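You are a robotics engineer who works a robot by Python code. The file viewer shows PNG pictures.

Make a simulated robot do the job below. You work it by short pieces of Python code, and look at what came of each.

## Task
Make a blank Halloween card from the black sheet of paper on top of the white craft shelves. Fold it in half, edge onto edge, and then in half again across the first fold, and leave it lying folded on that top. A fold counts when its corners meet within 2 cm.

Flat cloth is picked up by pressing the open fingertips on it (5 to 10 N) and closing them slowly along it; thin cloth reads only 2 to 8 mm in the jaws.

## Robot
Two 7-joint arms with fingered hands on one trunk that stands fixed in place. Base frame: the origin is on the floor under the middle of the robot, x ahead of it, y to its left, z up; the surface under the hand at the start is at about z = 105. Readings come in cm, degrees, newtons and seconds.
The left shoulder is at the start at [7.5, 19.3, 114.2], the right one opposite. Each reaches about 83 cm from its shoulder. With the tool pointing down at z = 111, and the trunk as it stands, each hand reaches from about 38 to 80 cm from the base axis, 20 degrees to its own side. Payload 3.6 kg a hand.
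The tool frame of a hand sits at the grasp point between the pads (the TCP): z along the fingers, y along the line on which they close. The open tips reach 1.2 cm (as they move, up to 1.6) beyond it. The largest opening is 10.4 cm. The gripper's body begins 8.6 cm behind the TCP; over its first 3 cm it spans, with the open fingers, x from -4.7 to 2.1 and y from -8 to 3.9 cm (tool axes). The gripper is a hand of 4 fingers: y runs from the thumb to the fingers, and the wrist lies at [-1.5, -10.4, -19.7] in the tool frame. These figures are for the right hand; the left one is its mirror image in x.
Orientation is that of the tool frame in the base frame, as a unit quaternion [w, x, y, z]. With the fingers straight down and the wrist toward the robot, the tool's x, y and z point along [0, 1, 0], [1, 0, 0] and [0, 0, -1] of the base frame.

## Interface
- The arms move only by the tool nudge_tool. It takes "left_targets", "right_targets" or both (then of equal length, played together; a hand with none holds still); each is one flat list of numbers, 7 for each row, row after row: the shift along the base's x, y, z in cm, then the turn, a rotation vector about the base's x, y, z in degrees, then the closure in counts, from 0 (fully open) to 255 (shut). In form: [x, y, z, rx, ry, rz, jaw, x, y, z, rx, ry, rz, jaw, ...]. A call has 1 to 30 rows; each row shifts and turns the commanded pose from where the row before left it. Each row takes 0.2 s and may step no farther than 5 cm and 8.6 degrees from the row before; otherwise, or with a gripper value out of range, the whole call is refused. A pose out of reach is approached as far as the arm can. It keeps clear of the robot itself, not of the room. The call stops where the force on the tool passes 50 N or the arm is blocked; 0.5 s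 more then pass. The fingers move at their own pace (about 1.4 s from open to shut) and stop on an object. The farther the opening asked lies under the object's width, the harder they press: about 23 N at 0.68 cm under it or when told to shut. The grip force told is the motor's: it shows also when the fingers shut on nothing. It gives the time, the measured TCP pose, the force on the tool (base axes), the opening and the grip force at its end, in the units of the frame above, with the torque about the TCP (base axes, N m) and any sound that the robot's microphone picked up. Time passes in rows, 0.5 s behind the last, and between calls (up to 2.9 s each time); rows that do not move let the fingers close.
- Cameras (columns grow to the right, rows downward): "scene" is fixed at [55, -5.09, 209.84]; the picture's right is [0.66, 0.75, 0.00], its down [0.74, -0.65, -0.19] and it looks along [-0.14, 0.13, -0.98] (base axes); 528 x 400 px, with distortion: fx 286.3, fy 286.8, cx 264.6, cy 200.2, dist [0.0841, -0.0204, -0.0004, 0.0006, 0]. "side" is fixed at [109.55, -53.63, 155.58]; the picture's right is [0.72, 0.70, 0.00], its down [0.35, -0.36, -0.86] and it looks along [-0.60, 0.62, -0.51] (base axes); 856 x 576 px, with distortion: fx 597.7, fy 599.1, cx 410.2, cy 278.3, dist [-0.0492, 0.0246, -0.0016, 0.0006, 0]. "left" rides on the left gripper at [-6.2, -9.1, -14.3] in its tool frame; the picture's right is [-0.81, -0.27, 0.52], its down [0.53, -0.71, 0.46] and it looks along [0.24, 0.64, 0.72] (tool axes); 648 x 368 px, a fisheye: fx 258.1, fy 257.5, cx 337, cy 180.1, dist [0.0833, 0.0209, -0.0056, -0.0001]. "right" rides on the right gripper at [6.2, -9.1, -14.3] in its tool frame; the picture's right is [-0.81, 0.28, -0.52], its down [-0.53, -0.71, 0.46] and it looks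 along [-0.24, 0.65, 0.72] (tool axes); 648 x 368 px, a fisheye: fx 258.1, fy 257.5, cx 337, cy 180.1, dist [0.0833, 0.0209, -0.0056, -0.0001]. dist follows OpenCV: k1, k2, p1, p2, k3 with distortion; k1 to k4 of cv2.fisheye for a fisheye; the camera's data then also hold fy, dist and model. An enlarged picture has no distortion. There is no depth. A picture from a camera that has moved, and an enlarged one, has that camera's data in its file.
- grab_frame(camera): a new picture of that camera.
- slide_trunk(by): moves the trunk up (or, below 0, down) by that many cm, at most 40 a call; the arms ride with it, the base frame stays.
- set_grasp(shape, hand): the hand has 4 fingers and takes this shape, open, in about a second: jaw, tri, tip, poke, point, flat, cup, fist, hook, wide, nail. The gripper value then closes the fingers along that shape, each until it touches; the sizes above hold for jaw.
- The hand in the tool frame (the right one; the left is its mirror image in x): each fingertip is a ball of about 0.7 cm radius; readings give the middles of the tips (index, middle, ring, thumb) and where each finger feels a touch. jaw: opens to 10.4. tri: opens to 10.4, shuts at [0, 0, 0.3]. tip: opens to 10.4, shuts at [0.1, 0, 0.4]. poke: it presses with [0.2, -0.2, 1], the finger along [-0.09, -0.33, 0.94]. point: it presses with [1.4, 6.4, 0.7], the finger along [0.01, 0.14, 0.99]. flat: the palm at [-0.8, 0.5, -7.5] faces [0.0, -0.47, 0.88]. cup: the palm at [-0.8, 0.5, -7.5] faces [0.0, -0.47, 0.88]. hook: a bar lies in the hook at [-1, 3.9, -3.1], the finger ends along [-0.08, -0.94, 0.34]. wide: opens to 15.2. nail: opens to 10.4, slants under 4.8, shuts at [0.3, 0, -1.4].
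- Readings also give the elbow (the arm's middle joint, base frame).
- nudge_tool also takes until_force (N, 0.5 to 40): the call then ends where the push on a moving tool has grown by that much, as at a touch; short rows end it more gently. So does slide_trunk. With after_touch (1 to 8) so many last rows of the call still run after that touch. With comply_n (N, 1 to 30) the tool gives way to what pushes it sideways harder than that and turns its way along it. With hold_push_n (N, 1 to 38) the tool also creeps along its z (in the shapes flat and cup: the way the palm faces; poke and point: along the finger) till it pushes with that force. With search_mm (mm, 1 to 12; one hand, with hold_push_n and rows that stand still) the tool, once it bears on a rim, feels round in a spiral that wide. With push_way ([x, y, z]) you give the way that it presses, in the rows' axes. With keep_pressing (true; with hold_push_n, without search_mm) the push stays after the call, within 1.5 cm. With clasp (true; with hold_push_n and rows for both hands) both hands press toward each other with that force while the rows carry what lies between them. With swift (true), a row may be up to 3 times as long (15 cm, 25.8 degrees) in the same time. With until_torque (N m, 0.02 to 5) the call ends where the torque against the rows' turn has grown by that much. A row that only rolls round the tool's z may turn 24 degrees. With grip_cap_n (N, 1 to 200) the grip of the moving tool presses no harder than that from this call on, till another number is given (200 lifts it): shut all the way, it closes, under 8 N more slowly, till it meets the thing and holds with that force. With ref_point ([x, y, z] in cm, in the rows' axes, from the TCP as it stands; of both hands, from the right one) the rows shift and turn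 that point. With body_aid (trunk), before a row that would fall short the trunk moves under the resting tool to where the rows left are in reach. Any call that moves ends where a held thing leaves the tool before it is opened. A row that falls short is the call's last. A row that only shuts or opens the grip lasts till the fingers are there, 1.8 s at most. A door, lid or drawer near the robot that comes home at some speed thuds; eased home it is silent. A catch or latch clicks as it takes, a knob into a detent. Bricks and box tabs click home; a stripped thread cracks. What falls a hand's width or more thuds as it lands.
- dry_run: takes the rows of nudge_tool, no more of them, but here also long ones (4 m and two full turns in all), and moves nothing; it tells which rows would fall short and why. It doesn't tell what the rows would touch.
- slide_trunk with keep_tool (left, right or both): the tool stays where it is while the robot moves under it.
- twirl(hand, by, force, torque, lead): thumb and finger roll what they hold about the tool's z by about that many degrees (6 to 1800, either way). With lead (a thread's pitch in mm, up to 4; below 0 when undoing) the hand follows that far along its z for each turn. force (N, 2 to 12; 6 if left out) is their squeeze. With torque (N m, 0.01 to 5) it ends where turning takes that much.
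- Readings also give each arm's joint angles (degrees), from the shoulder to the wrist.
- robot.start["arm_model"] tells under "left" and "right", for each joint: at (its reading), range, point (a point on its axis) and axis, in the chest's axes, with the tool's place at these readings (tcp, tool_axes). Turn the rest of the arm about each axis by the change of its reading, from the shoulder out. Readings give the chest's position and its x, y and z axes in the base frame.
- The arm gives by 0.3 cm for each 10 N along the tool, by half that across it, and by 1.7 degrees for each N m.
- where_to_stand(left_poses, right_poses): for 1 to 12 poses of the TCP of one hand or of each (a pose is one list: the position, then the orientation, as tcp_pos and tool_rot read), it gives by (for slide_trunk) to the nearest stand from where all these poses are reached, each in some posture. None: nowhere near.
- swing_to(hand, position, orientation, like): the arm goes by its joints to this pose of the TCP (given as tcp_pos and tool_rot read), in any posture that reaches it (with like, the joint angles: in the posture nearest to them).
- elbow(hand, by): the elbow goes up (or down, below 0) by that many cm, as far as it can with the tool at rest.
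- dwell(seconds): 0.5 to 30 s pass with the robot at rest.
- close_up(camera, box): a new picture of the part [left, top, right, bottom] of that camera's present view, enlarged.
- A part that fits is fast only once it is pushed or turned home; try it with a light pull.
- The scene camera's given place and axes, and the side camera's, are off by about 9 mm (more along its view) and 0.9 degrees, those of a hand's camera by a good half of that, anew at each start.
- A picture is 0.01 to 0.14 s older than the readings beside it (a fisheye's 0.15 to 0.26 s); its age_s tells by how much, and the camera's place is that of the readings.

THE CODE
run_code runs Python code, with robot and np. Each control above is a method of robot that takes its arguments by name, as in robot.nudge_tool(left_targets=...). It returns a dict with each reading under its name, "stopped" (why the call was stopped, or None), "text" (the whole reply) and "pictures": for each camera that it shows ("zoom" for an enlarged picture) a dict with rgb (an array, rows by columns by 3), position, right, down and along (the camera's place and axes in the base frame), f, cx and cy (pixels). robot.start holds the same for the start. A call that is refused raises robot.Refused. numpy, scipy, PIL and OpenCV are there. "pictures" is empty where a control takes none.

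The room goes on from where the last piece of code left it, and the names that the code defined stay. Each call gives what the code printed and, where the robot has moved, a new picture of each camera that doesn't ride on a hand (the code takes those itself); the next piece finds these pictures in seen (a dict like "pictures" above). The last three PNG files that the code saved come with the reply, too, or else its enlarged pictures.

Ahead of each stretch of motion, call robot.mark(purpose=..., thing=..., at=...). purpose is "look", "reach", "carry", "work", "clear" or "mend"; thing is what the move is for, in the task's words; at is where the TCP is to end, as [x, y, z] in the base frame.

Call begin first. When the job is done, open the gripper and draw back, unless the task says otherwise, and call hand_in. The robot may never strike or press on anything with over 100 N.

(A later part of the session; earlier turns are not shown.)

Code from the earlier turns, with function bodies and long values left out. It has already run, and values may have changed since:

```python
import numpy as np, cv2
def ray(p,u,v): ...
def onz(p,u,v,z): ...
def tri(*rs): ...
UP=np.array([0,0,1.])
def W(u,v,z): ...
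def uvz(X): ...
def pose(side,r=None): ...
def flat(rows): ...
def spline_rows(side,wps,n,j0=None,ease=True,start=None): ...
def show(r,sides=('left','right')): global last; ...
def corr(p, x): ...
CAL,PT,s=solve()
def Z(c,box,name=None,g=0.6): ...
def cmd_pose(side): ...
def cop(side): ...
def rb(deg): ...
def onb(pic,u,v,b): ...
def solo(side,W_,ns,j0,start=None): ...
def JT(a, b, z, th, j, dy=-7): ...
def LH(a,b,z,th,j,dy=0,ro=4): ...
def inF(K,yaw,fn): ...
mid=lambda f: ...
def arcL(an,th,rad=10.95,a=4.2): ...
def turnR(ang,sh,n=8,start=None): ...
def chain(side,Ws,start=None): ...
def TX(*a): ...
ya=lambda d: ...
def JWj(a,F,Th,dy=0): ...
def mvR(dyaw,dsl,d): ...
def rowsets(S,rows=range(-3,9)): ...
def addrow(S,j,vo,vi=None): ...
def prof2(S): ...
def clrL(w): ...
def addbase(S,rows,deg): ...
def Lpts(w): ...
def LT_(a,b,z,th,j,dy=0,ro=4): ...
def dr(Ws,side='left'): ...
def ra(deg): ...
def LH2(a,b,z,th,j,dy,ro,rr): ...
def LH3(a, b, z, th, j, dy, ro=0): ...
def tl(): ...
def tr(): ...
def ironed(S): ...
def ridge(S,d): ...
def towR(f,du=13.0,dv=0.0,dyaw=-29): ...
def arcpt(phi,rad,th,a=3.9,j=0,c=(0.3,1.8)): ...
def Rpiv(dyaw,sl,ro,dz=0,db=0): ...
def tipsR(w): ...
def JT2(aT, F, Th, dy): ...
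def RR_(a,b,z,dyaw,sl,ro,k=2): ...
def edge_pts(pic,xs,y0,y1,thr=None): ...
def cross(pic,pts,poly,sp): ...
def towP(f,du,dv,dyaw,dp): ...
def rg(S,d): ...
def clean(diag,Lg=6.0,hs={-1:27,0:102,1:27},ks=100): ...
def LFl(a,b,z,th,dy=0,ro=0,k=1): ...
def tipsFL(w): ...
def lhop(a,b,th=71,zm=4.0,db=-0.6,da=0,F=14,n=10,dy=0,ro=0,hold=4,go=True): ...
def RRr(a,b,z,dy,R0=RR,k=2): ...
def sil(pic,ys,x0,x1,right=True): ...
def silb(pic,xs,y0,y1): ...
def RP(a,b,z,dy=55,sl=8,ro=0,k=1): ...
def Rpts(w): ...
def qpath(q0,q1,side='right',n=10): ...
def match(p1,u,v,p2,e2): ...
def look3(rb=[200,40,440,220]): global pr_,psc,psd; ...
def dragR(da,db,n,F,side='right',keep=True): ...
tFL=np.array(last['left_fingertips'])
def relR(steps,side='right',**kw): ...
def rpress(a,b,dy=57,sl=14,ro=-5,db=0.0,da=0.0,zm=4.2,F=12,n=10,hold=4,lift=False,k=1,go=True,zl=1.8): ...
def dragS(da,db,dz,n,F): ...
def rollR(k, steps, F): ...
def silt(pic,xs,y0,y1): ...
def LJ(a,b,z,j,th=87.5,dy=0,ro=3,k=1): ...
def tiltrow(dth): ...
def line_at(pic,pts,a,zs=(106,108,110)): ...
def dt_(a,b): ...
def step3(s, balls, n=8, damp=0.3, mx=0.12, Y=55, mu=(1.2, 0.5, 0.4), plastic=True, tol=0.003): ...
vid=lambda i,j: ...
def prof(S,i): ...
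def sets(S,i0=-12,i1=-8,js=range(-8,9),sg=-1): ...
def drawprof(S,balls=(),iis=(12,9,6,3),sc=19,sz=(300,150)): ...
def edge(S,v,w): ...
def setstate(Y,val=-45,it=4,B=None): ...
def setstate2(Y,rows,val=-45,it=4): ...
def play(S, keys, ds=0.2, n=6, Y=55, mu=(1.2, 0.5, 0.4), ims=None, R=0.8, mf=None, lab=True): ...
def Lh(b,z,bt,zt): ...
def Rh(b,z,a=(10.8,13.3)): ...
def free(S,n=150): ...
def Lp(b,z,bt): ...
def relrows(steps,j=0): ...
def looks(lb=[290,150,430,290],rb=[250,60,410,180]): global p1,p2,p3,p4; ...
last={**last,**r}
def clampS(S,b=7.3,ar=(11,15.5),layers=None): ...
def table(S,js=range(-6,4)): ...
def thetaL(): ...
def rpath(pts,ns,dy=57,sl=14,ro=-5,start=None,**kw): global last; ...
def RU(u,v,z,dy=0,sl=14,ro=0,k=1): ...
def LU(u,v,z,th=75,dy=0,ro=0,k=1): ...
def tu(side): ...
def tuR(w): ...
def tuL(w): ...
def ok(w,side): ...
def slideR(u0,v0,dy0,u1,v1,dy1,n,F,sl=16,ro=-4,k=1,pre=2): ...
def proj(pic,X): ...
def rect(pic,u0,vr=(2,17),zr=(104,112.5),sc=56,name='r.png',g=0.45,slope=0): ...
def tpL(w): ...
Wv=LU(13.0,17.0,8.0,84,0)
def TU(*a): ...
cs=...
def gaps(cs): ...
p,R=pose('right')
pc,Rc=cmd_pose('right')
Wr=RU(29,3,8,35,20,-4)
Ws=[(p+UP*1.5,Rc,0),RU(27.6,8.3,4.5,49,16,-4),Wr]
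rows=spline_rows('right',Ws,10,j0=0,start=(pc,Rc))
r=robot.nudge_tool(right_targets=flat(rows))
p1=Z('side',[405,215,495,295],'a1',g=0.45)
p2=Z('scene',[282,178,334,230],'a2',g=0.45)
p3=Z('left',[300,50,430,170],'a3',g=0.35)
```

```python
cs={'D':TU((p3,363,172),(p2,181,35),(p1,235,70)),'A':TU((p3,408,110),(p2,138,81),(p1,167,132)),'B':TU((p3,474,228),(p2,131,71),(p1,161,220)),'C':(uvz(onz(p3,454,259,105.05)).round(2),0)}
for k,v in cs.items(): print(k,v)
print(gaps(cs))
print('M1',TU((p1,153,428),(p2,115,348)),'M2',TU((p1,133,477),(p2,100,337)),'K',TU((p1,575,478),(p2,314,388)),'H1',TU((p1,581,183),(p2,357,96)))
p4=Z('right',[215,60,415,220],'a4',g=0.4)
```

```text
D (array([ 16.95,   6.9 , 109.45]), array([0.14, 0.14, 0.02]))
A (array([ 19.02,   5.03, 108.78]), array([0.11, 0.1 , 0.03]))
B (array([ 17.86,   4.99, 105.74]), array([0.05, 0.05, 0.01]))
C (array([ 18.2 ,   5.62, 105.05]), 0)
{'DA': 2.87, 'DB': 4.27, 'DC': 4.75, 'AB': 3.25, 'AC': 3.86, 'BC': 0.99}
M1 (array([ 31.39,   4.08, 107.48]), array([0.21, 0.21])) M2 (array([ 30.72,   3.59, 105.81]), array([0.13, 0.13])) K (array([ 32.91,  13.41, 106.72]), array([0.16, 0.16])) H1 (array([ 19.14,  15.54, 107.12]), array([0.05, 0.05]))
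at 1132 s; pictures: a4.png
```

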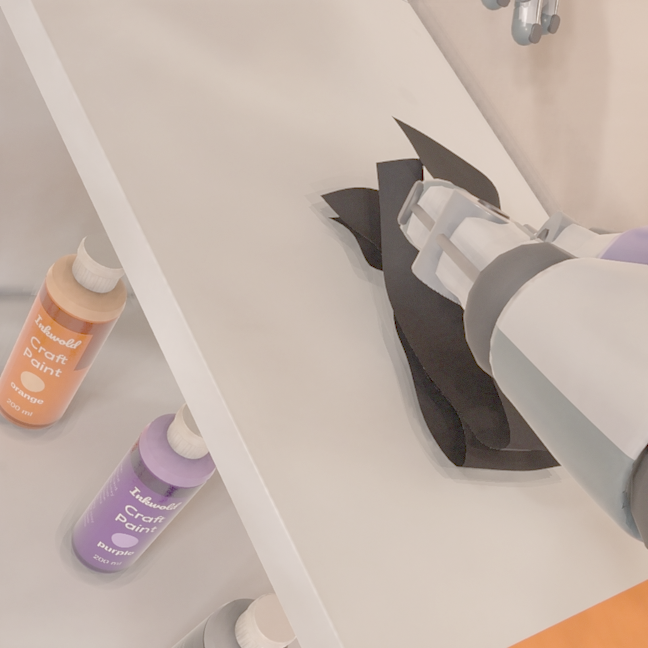

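```python
def tpR(w):
    pts={'wrist':[-1.5,-10.4,-19.7],'cam':[6.2,-9.1,-14.3],'thenar':[3,-5.2,-9]}
    return {k:uvz(w[0]+w[1]@np.array(v)).round(1).tolist() for k,v in pts.items()}
Ws=[RU(24,9,8,20,15,-3),RU(21.5,11.0,5.6,10,9,-2),RU(21.4,10.4,2.6,10,8,-2),RU(21.4,9.8,1.1,10,7,-2)]
print(tuR(Ws[-1]),tpR(Ws[-1]))
rows=spline_rows('right',Ws,15,j0=0);t=robot.dry_run(right_targets=flat(rows))['text'];print(t[:300])
```

```text
[[19.3, 8.3, 106.3], [21.4, 9.8, 106.1], [23.7, 9.3, 106.4], [17.4, 3.4, 106.9]] {'wrist': [26.1, -15.7, 115.3], 'cam': [18.1, -14.0, 110.4], 'thenar': [20.4, -7.9, 107.0]}
every row is in reach
right fingertips at the last pose, as now bent (base frame): [[46.1, 18.8, 106.3], [48.6, 18.5, 106.3], [49.9, 16.5, 106.5], [41.3, 16.5, 107.0]]
at 1132 s; pictures: scene, side
```

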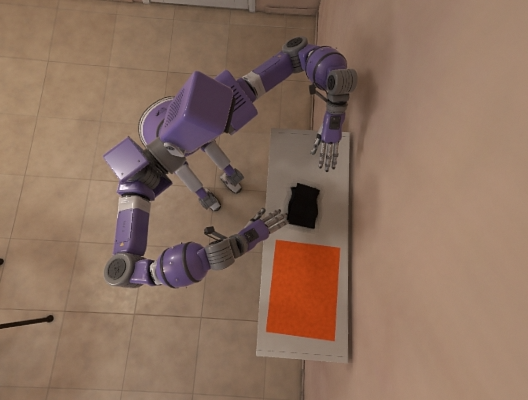

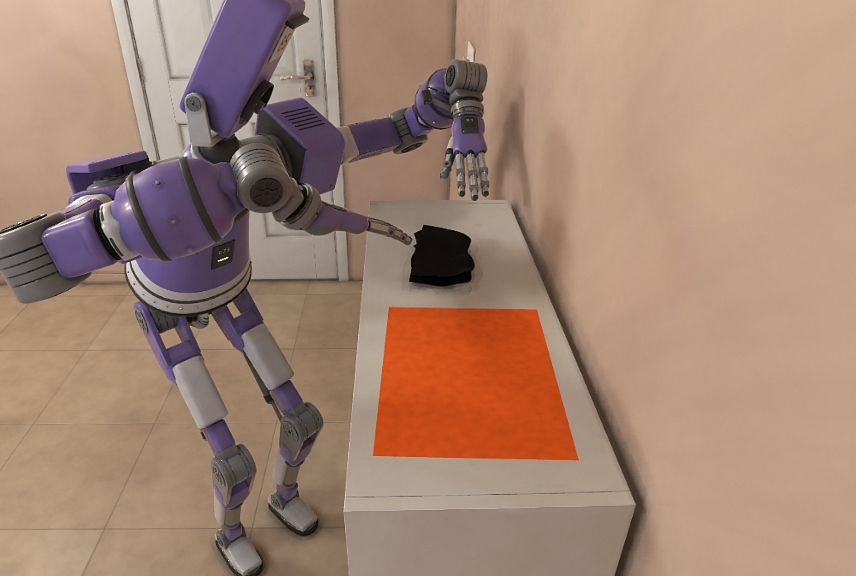

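```python
Ws=[RU(24,9,8,20,15,-3),RU(20.9,11.0,5.6,10,9,-2),RU(20.9,10.3,2.5,10,8,-2)]
rows=spline_rows('right',Ws,13,j0=0)
robot.mark(purpose='mend',thing='black sheet: smooth it flat',at=RU(20.9,9.7,0.9,10,7,-2)[0].round(1).tolist())
r=robot.nudge_tool(right_targets=flat(rows));show(r,('right',))
p1=Z('side',[405,215,495,295],'a1',g=0.45);p3=Z('left',[320,70,420,160],'a3',g=0.35);I=rect(p3,17.8,name='r.png',g=0.55)
```

```text
t 1135.2 stopped None
right tcp uvz [ 21.58   1.02 102.32] F [-0.1, -0.4, -0.4] T [-0.02, -0.01, -0.03] gap 0.04 grip 0.0 q [133.9, 28.1, -96.3, 127.0, 50.1, -46.2, 62.7] elbow [ 45.92 -35.37 120.53]
   tips [[18.8, 8.87, 107.8], [20.76, 10.37, 107.75], [23.16, 9.76, 108.01], [16.81, 3.94, 108.56]]
  | right joints allow a turn about the tool's z of: [120.0, -20.0]
  | chest position: [5.75, -0.07, 114.89]
at 1135 s; pictures: scene, side, a1.png, a3.png, r.png
```

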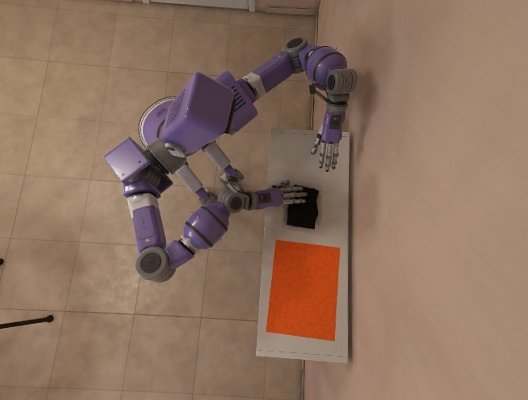

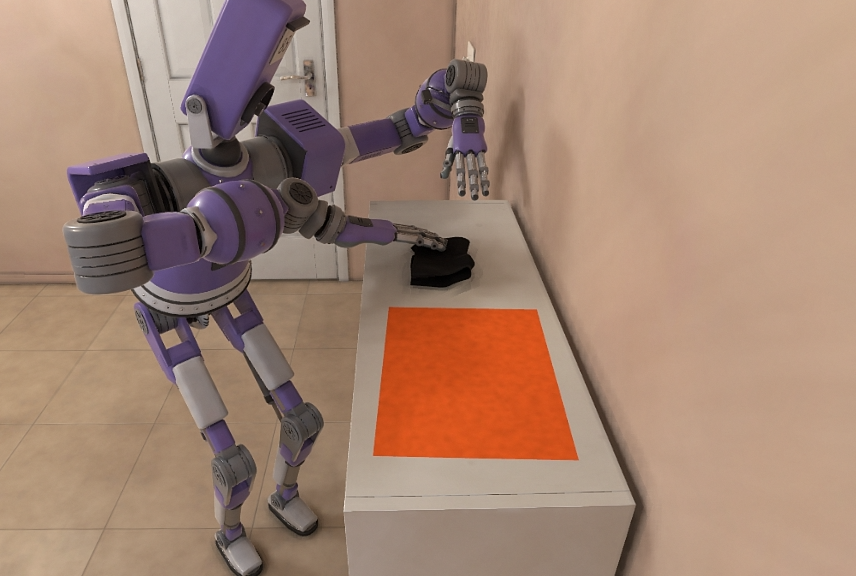

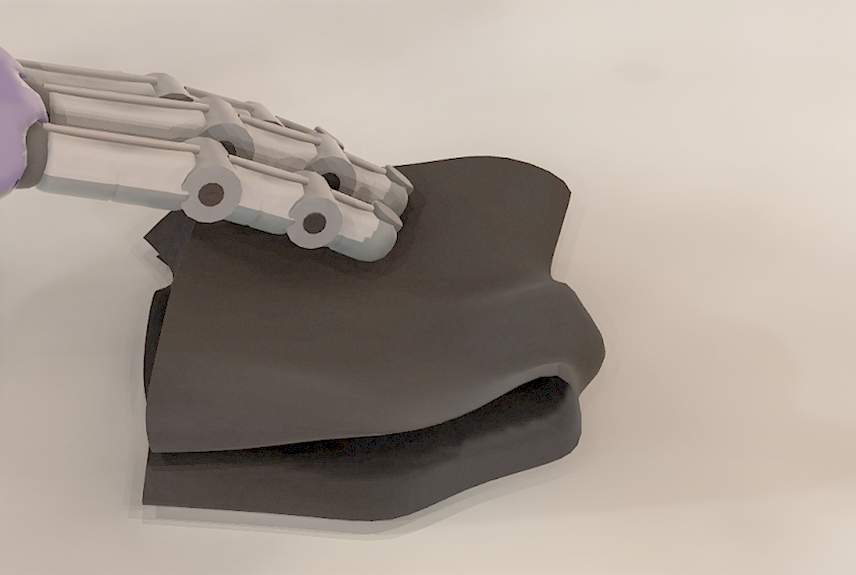

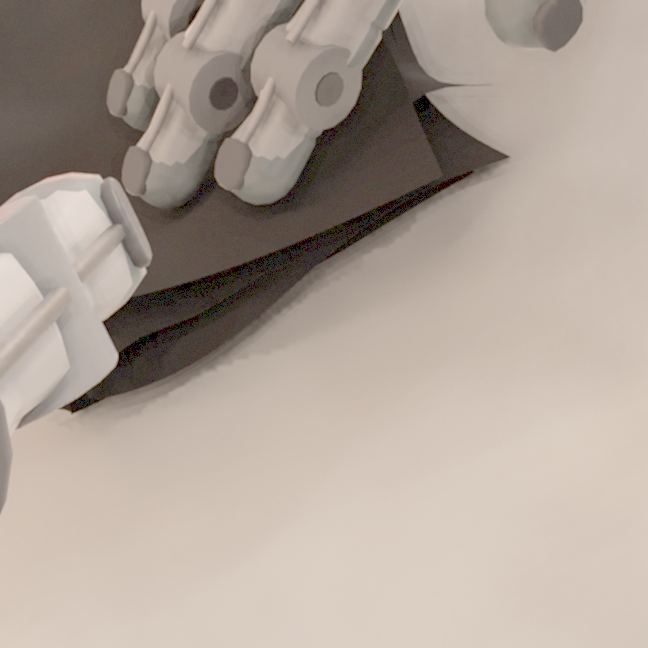

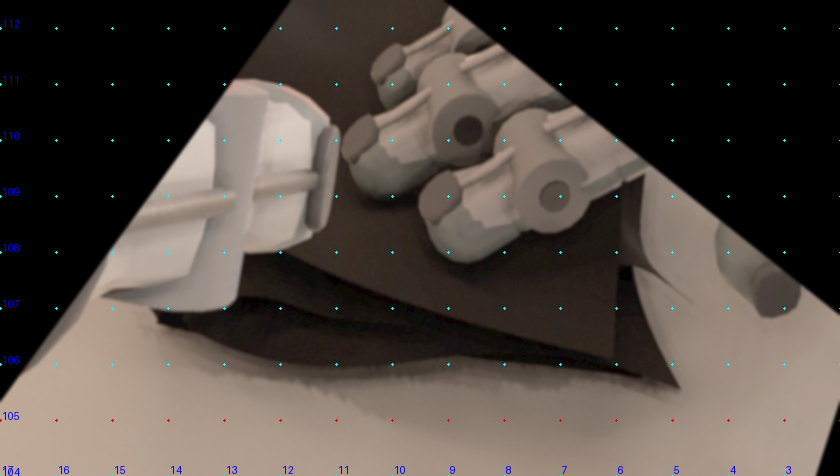

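```python
Ws=[RU(20.9,9.8,1.5,10,7,-2),RU(20.9,9.5,0.7,10,6,-1)]
rows=solo('right',Ws,[2,2],0,start=RU(20.9,10.3,2.5,10,8,-2)[:2])
r=robot.nudge_tool(right_targets=flat(rows));print(r['right_contact_force'])
r=robot.nudge_tool(right_targets=[0]*7*6,hold_push_n=22,push_way=[0,0,-1],keep_pressing=True);show(r,('right',));print(uvz(cop('right')))
p1=Z('side',[405,215,495,295],'a1',g=0.45);p3=Z('left',[320,70,420,160],'a3',g=0.35);p2=Z('scene',[282,178,334,230],'a2',g=0.45)
```

```text
[0.0, 0.4, 0.1]
t 1138.0 stopped None
right tcp uvz [21.68  0.52 99.05] F [0.9, -1.2, 18.4] T [1.22, -0.81, 0.01] gap 0.04 grip 0.1 q [123.9, 30.8, -96.2, 130.5, 34.3, -46.5, 67.0] elbow [ 46.84 -36.27 115.27]
   tips [[18.93, 8.08, 105.59], [21.06, 9.49, 105.61], [23.32, 8.88, 105.59], [16.98, 2.91, 105.53]]
  | left_mean force: [-0.01, 0.07, 0.07]
  | right_mean force: [0.21, -0.36, 11.1]
  | right_still pressing with: 22
  | right_touch: [-, -, -, [4.01, 5.44, -4.16]]
  | right joints allow a turn about the tool's z of: [120.0, -30.0]
  | chest position: [5.74, 0.05, 115.02]
[ 20.9    8.29 105.05]
at 1138 s; pictures: scene, side, a1.png, a3.png, a2.png
```

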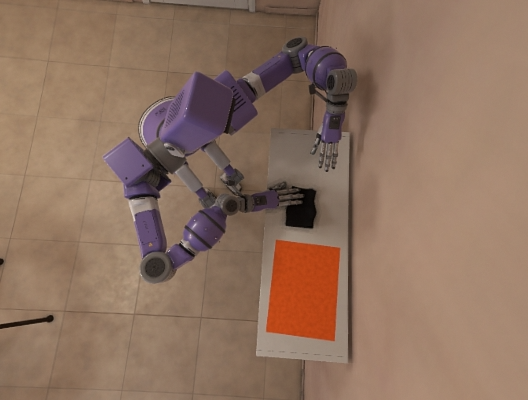

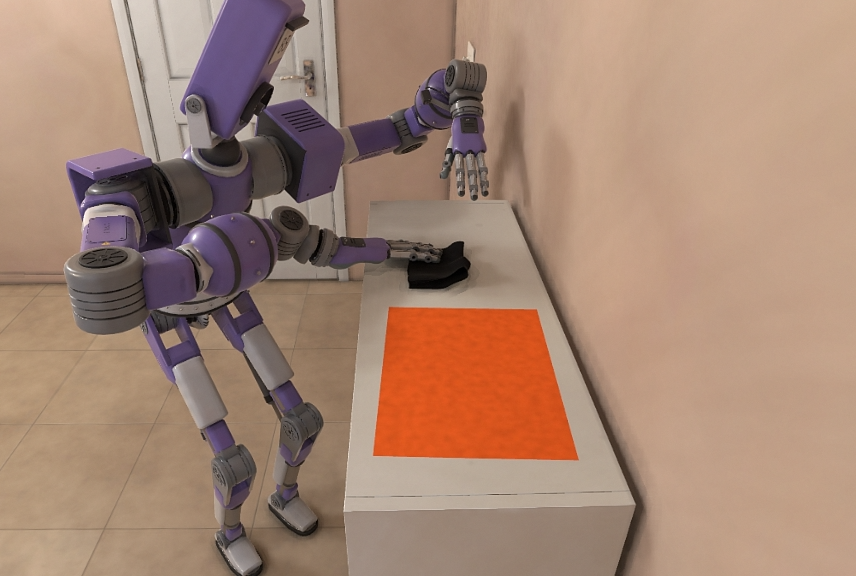

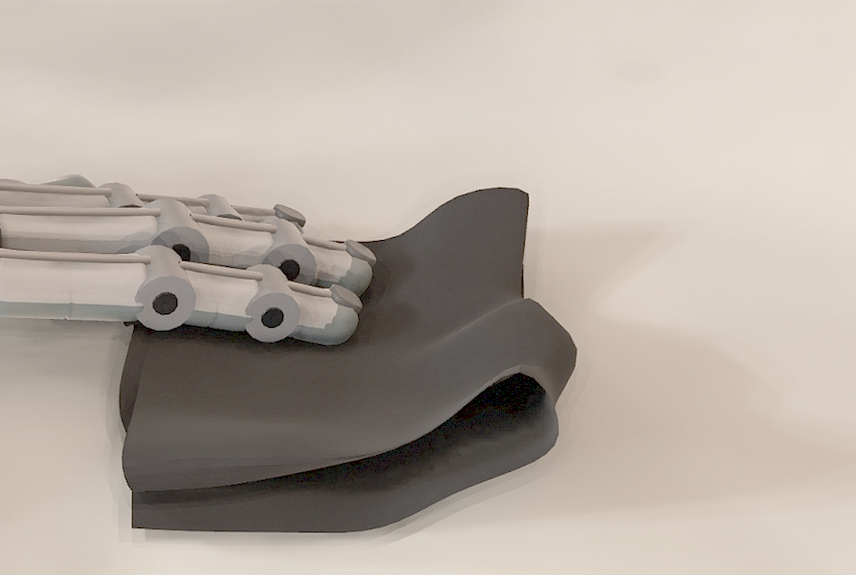

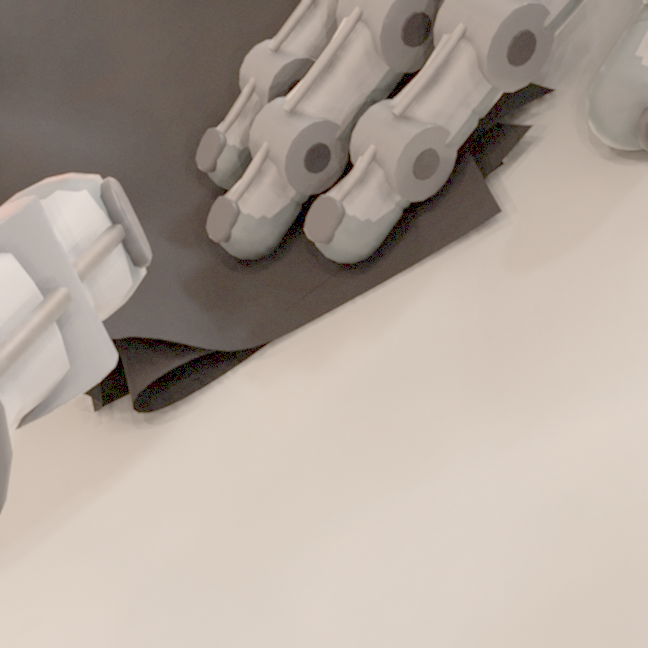

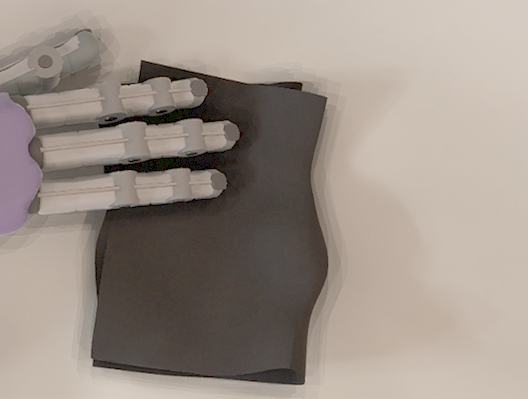

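```python
for n,uv,z in (('D',(500,211),105.3),('C',(503,165),105.05),('B',(532,126),105.15),('A',(555,90),105.3),('A',(555,90),105.7),('Hi',(135,405),106),('Ho1',(95,411),106),('Ho2',(85,393),106.8)):
    print(n,uvz(onz(p3,*uv,z)).round(2))
print(TU((p3,500,211),(p2,141,60)))
p3=Z('left',[375,72,425,117],'a3',g=0.35)
```

```text
D [ 16.85   5.4  105.3 ]
C [ 18.27   4.73 105.05]
B [ 18.59   3.89 105.15]
A [ 18.88   3.18 105.3 ]
A [ 18.33   3.32 105.7 ]
Hi [ 17.67  12.98 106.  ]
Ho1 [ 18.3   13.75 106.  ]
Ho2 [ 17.85  13.61 106.8 ]
(array([ 17.15,   5.46, 105.09]), array([0.11, 0.11]))
at 1138 s; pictures: a3.png
```

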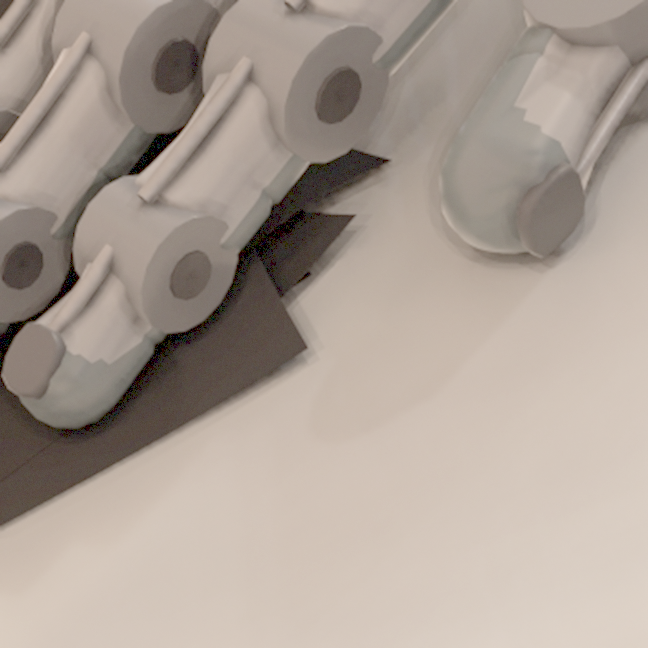

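```python
p,R=pose('right');pc,Rc=cmd_pose('right')
Wr=RU(24,3.5,7.5,15,15,-3)
Ws=[(p+UP*2.0,Rc,0),RU(21.2,9.0,5.0,10,8,-2),Wr]
rows=spline_rows('right',Ws,10,j0=0,start=(pc,Rc));print(robot.dry_run(right_targets=flat(rows))['text'][:60])
robot.mark(purpose='clear',thing='black sheet',at=Wr[0].round(1).tolist())
r=robot.nudge_tool(right_targets=flat(rows));show(r,('right',))
p1=Z('side',[405,215,495,295],'a1',g=0.45);p2=Z('scene',[282,178,334,230],'a2',g=0.45);p3=Z('left',[305,70,415,165],'a3',g=0.35)
```

```text
every row is in reach
right fingertips at the last pose, as 
t 1140.6 stopped None
right tcp uvz [ 25.82  -6.66 108.59] F [0.5, -0.2, 0.1] T [-0.01, 0.01, -0.03] gap 0.04 grip 0.0 q [145.6, 41.5, -92.7, 128.0, 88.9, -47.9, 32.0] elbow [ 46.03 -43.74 125.17]
   tips [[21.99, 1.64, 112.66], [24.01, 3.25, 112.41], [26.37, 2.95, 112.79], [20.46, -3.27, 114.01]]
  | right joints allow a turn about the tool's z of: [150.0, -190.0]
  | chest position: [5.8, -0.0, 115.43]
at 1141 s; pictures: scene, side, a1.png, a2.png, a3.png
```

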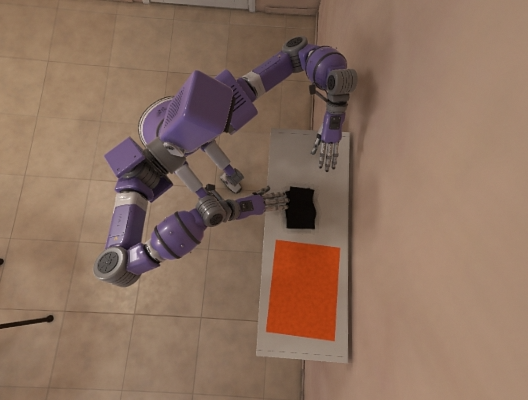

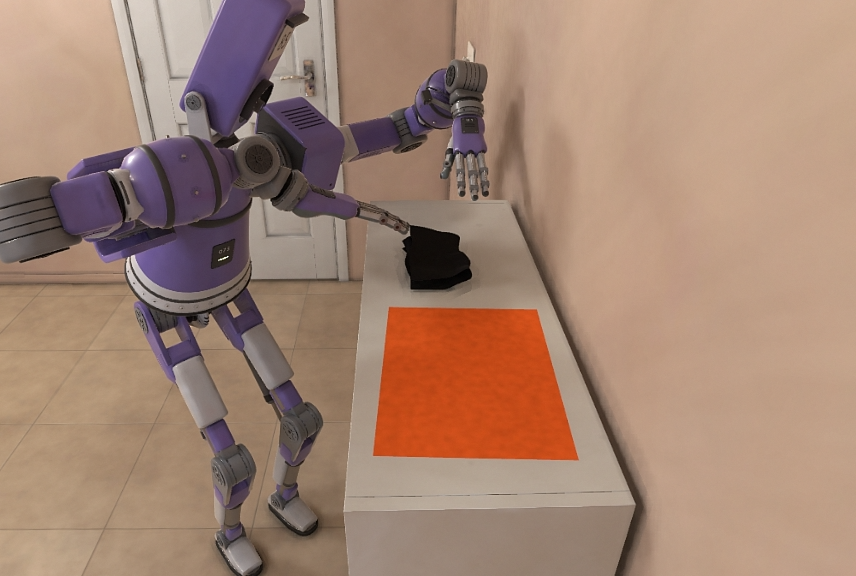

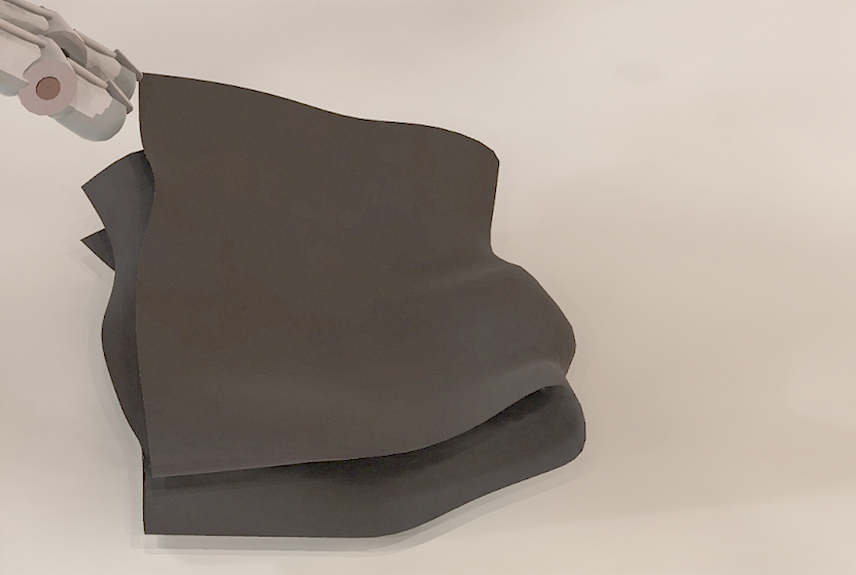

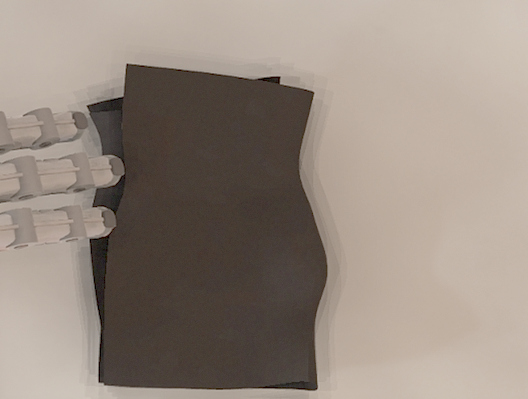

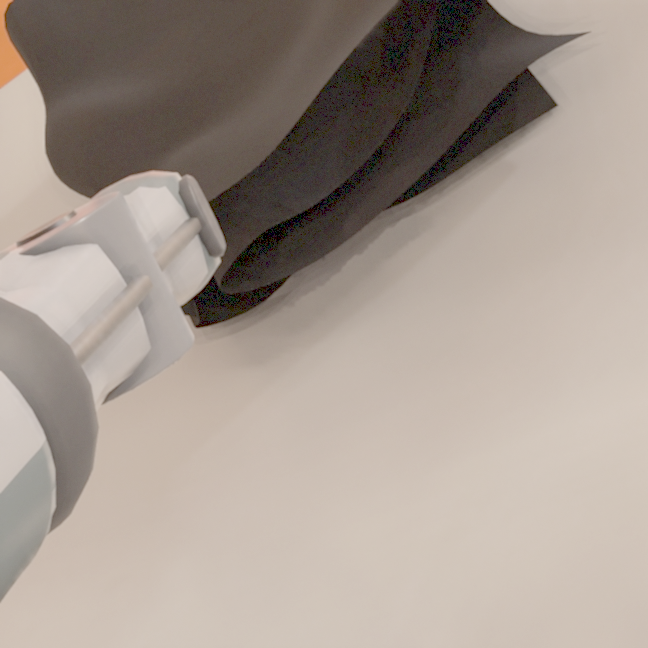

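```python
p3=Z('left',[315,45,420,135],'a3',g=0.35);I=rect(p3,18.5,vr=(1,16),name='r.png',g=0.55)
```

```text
at 1141 s; pictures: a3.png, r.png
```

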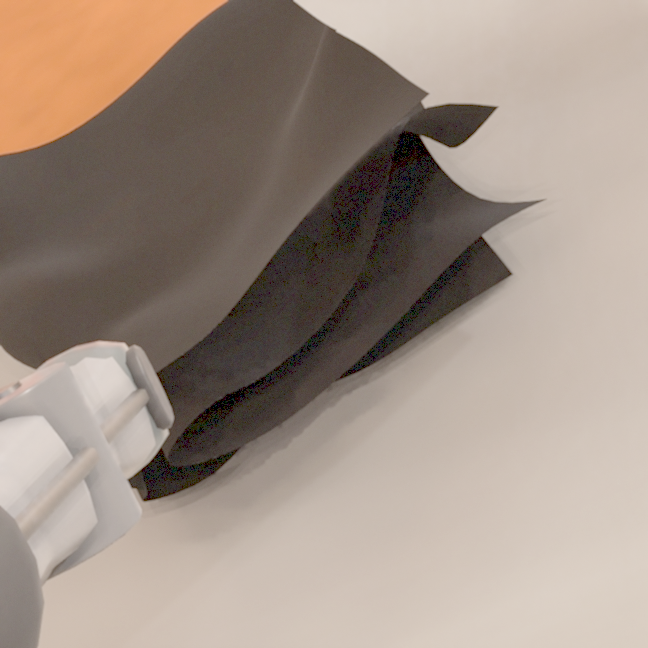

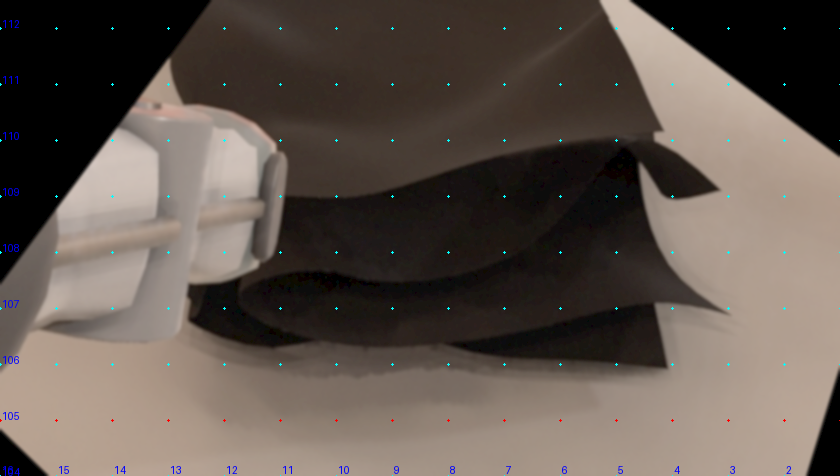

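```python
cs={'D':TU((p3,429,94),(p2,126,64),(p1,140,72)),'A':TU((p3,498,107),(p1,81,186)),'B':TU((p3,546,200),(p2,86,105),(p1,80,239)),'C':(uvz(onz(p3,512,273,105.05)).round(2),0)}
for k,v in cs.items(): print(k,v)
print(gaps(cs))
print('M1',TU((p1,152,476),(p2,104,385)),'M2',TU((p1,145,533),(p2,99,381)),'K',TU((p1,584,450),(p2,317,389)),'H1',TU((p1,499,160),(p2,314,93)),'Hi',TU((p3,168,458),(p2,280,77)))
```

```text
D (array([ 18.53,   4.34, 110.19]), array([0.19, 0.13, 0.08]))
A (array([ 20.29,   2.75, 108.03]), array([0.09, 0.09]))
B (array([ 19.63,   2.79, 106.15]), array([0.14, 0.11, 0.05]))
C (array([ 19.76,   3.79, 105.05]), 0)
{'DA': 3.21, 'DB': 4.46, 'DC': 5.31, 'AB': 1.99, 'AC': 3.2, 'BC': 1.49}
M1 (array([ 33.08,   3.78, 107.22]), array([0.05, 0.05])) M2 (array([ 32.76,   3.66, 105.54]), array([0.05, 0.05])) K (array([ 33.03,  13.49, 107.51]), array([0.09, 0.09])) H1 (array([ 19.22,  13.41, 107.86]), array([0.04, 0.04])) Hi (array([ 18.37,  11.81, 107.37]), array([0.11, 0.11]))
at 1141 s; pictures: none, as the robot has not moved
```

```python
Wv=LU(15.5,20.0,7.0,80,8);print(tpL(Wv),tuL(Wv),dr([Wv]))
rows=spline_rows('left',[Wv],5,j0=0)
robot.mark(purpose='look',thing='black sheet: open end of the card',at=Wv[0].round(1).tolist())
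r=robot.nudge_tool(left_targets=flat(rows));show(r,('left',))
def lzoom(c=(19,8.5,107),w=100,name='a3',g=0.35):
    f=robot.grab_frame(camera='left')['pictures']['left'];f=corr(f,CAL['left'])
    d=W(*c)-np.array(f['position']);x,y,z=d@np.array(f['right']),d@np.array(f['down']),d@np.array(f['along'])
    rr=np.hypot(x,y);th=np.arctan2(rr,z);td=th*(1+0.0833*th**2+0.0209*th**4);u,v=337+258.1*td*x/rr,180.1+257.5*td*y/rr
    return Z('left',[int(u-w/2),int(max(v-w/2,0)),int(u+w/2),int(v+w/2)],name,g=g)
p3=lzoom((19,8.5,107),115);I=rect(p3,19.0,vr=(1,16),name='r.png',g=0.55);p3b=lzoom((19,12.5,107),50,'a4',0.3)
```

```text
{'wrist': [-8.1, 17.1, 125.9], 'cam': [-4.8, 9.8, 120.8], 'body': [7.3, 22.5, 117.4], 'thenar': [-0.5, 13.6, 116.3]} [[14.7, 17.6, 112.4], [15.5, 20.0, 112.0], [14.2, 21.9, 112.3], [10.9, 14.1, 113.9]] every row is in reach
t 1142.6 stopped None
left tcp uvz [  5.61  17.64 108.3 ] F [-0.1, 0.0, -0.3] T [-0.04, 0.01, -0.01] gap 9.6 grip 0.1 q [5.9, 80.6, 54.2, 116.9, 104.9, -74.7, -10.9] elbow [-30.2    5.77 111.07]
   tips [[14.77, 17.81, 112.3], [15.47, 20.11, 112.01], [14.24, 22.02, 112.29], [10.83, 14.31, 113.86]]
  | left joints allow a turn about the tool's z of: [160.0, -190.0]
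  | chest position: [5.8, 0.01, 115.43]
at 1143 s; pictures: scene, side, a3.png, r.png, a4.png
```

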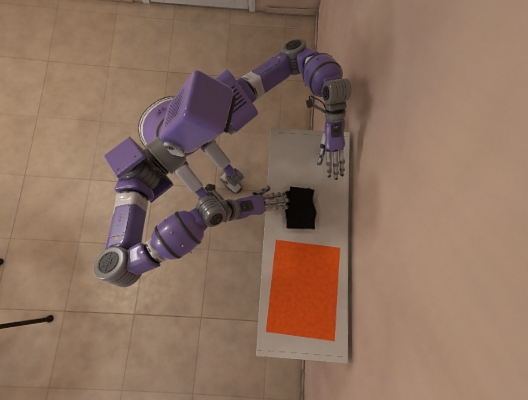

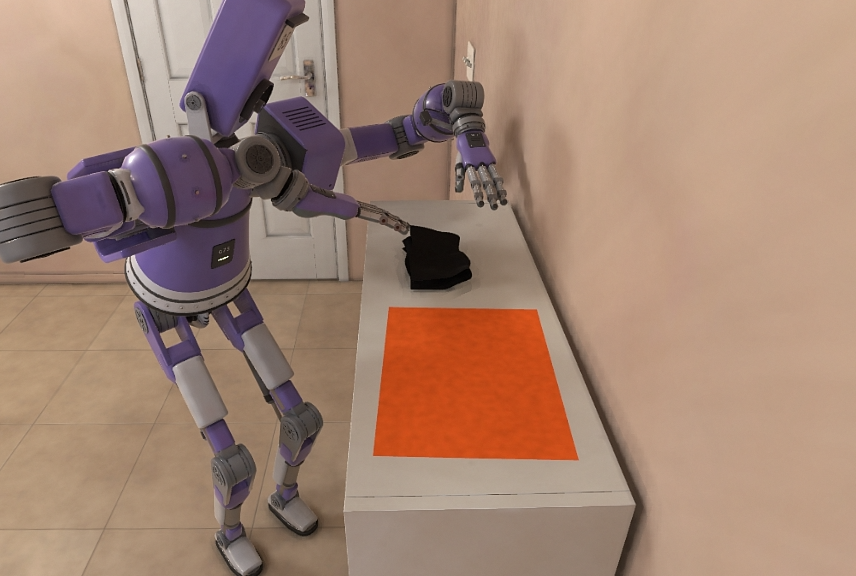

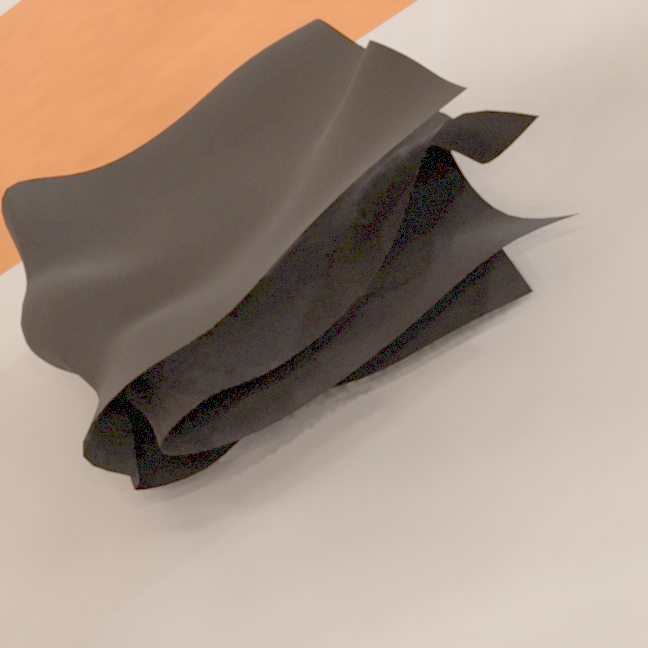

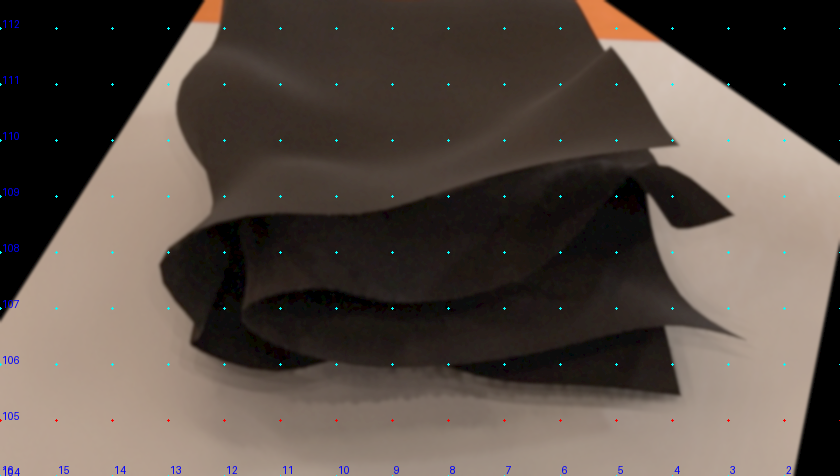

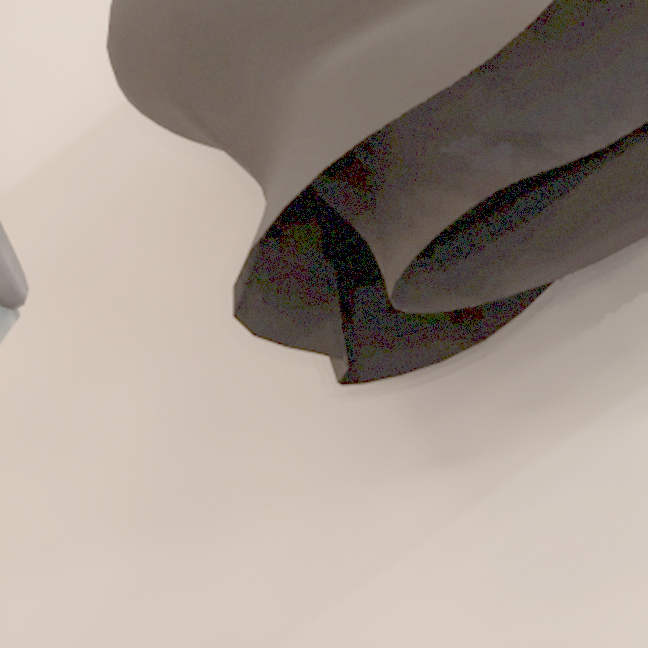

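```python
Ws=[RU(22.3,6.0,6.8,5,16,-3),RU(22.0,6.5,4.5,2,16,-3),RU(22.0,6.4,2.2,2,16,-3),RU(22.0,6.3,0.7,2,16,-3)]
print(tuR(Ws[-1]))
rows=spline_rows('right',Ws,11,j0=0);print(robot.dry_run(right_targets=flat(rows))['text'][:60])
robot.mark(purpose='mend',thing='black sheet: hold the front edges',at=Ws[-1][0].round(1).tolist())
r=robot.nudge_tool(right_targets=flat(rows));print(r['right_contact_force'])
r=robot.nudge_tool(right_targets=[0]*7*5,hold_push_n=18,push_way=[0,0,-1],keep_pressing=True);show(r,('right',));print(uvz(cop('right')))
p1=Z('side',[405,215,495,295],'a1',g=0.45);p2=Z('scene',[282,178,334,230],'a2',g=0.45);p3=lzoom((19,8.5,107),115);I=rect(p3,19.0,vr=(1,16),name='r.png',g=0.55)
```

```text
[[19.7, 5.1, 106.0], [22.0, 6.3, 105.7], [24.2, 5.5, 106.2], [17.1, 0.7, 107.3]]
every row is in reach
right fingertips at the last pose, as 
[0.0, -0.4, 1.4]
t 1146.8 stopped None
right tcp uvz [ 21.52  -3.43 100.72] F [-0.8, -0.8, 12.9] T [0.92, -0.8, -0.08] gap 0.04 grip 0.0 q [139.5, 27.9, -100.5, 135.7, 49.3, -56.7, 75.4] elbow [ 45.12 -36.21 123.3 ]
   tips [[19.73, 5.21, 105.71], [21.88, 6.65, 105.65], [24.14, 5.63, 105.68], [16.94, 0.67, 106.38]]
  | left_mean force: [0.05, 0.16, 0.03]
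  | right_mean force: [-0.59, -1.01, 7.51]
  | right_still pressing with: 18
  | right joints allow a turn about the tool's z of: [110.0, -30.0]
  | chest position: [5.64, -0.05, 115.18]
[ 21.22   5.64 105.05]
at 1147 s; pictures: scene, side, a2.png, a3.png, r.png
```

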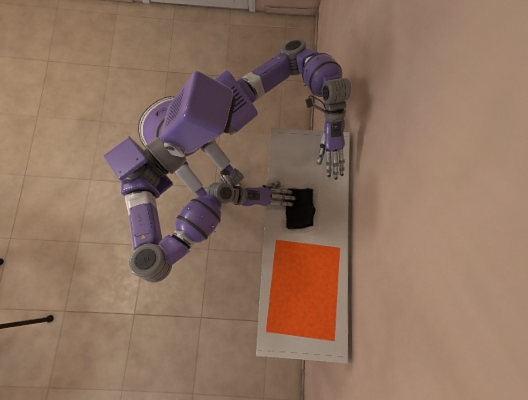

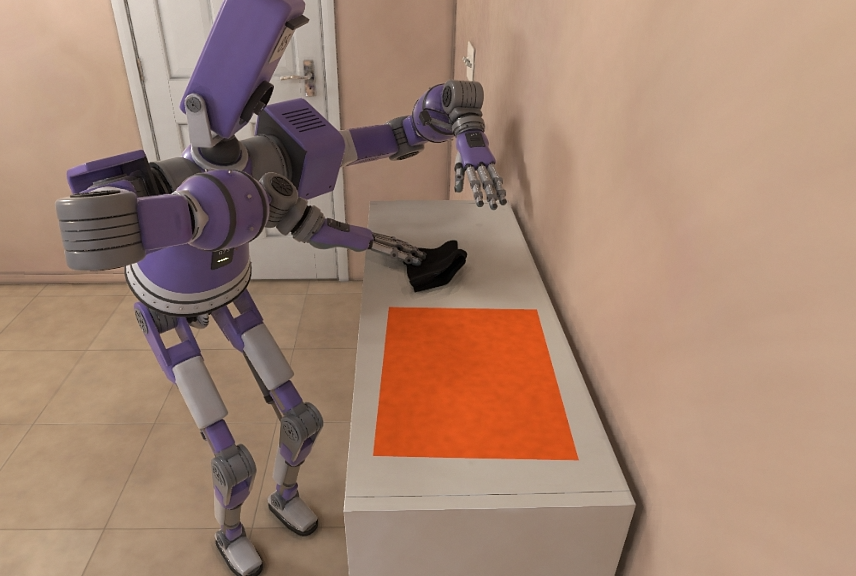

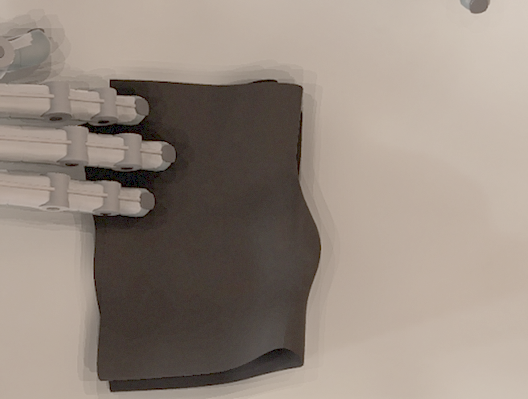

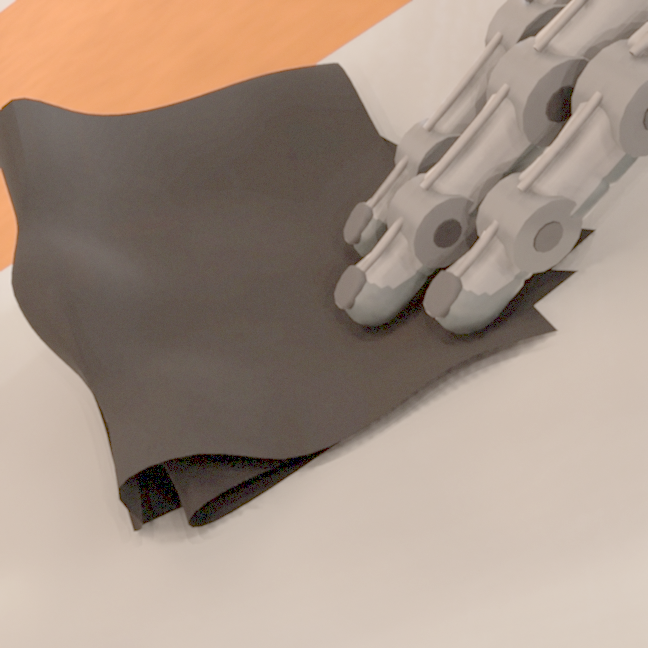

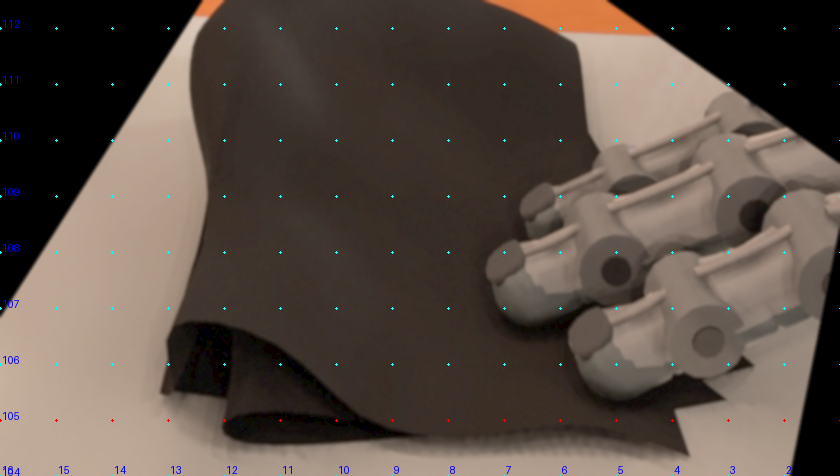

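```python
print('D',TU((p3,557,330),(p2,109,79)))
print('Hi',TU((p3,190,523),(p2,277,80)),'upper',TU((p3,119,490),(p2,302,87)),'lower',[uvz(onz(p3,136,530,z)).round(1) for z in (105.1,105.5)])
e2=silt(p2,range(190,300,2),60,110)
for uv in ((150,466),(200,455),(250,457),(290,459)):
    es=[(lambda q:(q[1][0],q[0]))(tri(ray(p3,*uv),ray(p2,u2,v2+(0 if u2<250 else 4*(u2<279))))) for u2,v2 in e2];es.sort(key=lambda q:q[0]);print(uv,uvz(es[0][1]).round(2),round(es[0][0],2))
print(tFL,last['left_fingertips'])
def LT(u,v,z,th=66,dy=10,ro=0): return LU(u,v,z,th,dy,ro,3)
for ro in (0,-15,15):
    w=LT(21.5,11.8,1.1,66,10,ro);print(ro,tuL(w),tpL(w),dr([LT(16,11.8,3,68,10,ro),w]))
```

```text
D (array([ 18.11,   3.98, 104.99]), array([0.06, 0.06]))
Hi (array([ 18.09,  11.99, 105.5 ]), array([0.07, 0.07])) upper (array([ 18.71,  12.97, 106.81]), array([0.08, 0.08])) lower [array([ 19.6,  13.2, 105.1]), array([ 19. ,  13.1, 105.5])]
(150, 466) [ 18.55  12.06 107.  ] 0.02
(200, 455) [ 18.53  11.02 106.58] 0.02
(250, 457) [ 18.41  10.15 105.95] 0.01
(290, 459) [ 18.36   9.45 105.42] 0.01
[[-1.18  9.56 -2.49]
 [ 1.1  10.58 -1.9 ]
 [ 3.2   9.67 -2.37]
 [-4.06  5.61 -4.72]] [[-1.13, 9.63, -2.42], [1.04, 10.59, -1.96], [3.11, 9.7, -2.39], [-4.03, 5.55, -4.7]]
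0 [[25.4, 15.4, 105.7], [26.2, 17.9, 105.5], [24.8, 19.8, 105.6], [21.5, 11.8, 106.1]] {'wrist': [0.1, 13.7, 113.3], 'cam': [4.8, 6.7, 108.9], 'body': [16.9, 19.9, 108.9], 'thenar': [9.9, 10.8, 105.6]} every row is in reach
-15 [[25.4, 15.4, 106.6], [26.2, 17.8, 107.1], [24.8, 19.6, 107.7], [21.5, 11.8, 106.1]] {'wrist': [0.1, 11.8, 113.5], 'cam': [4.8, 6.1, 107.4], 'body': [16.9, 18.9, 110.9], 'thenar': [9.9, 11.0, 105.4]} every row is in reach
15 [[25.4, 15.2, 104.7], [26.2, 17.5, 104.0], [24.8, 19.4, 103.6], [21.5, 11.8, 106.1]] {'wrist': [0.1, 15.5, 112.5], 'cam': [4.8, 7.6, 110.1], 'body': [16.9, 20.3, 106.8], 'thenar': [9.9, 10.7, 105.9]} every row is in reach
at 1147 s; pictures: scene, side
```

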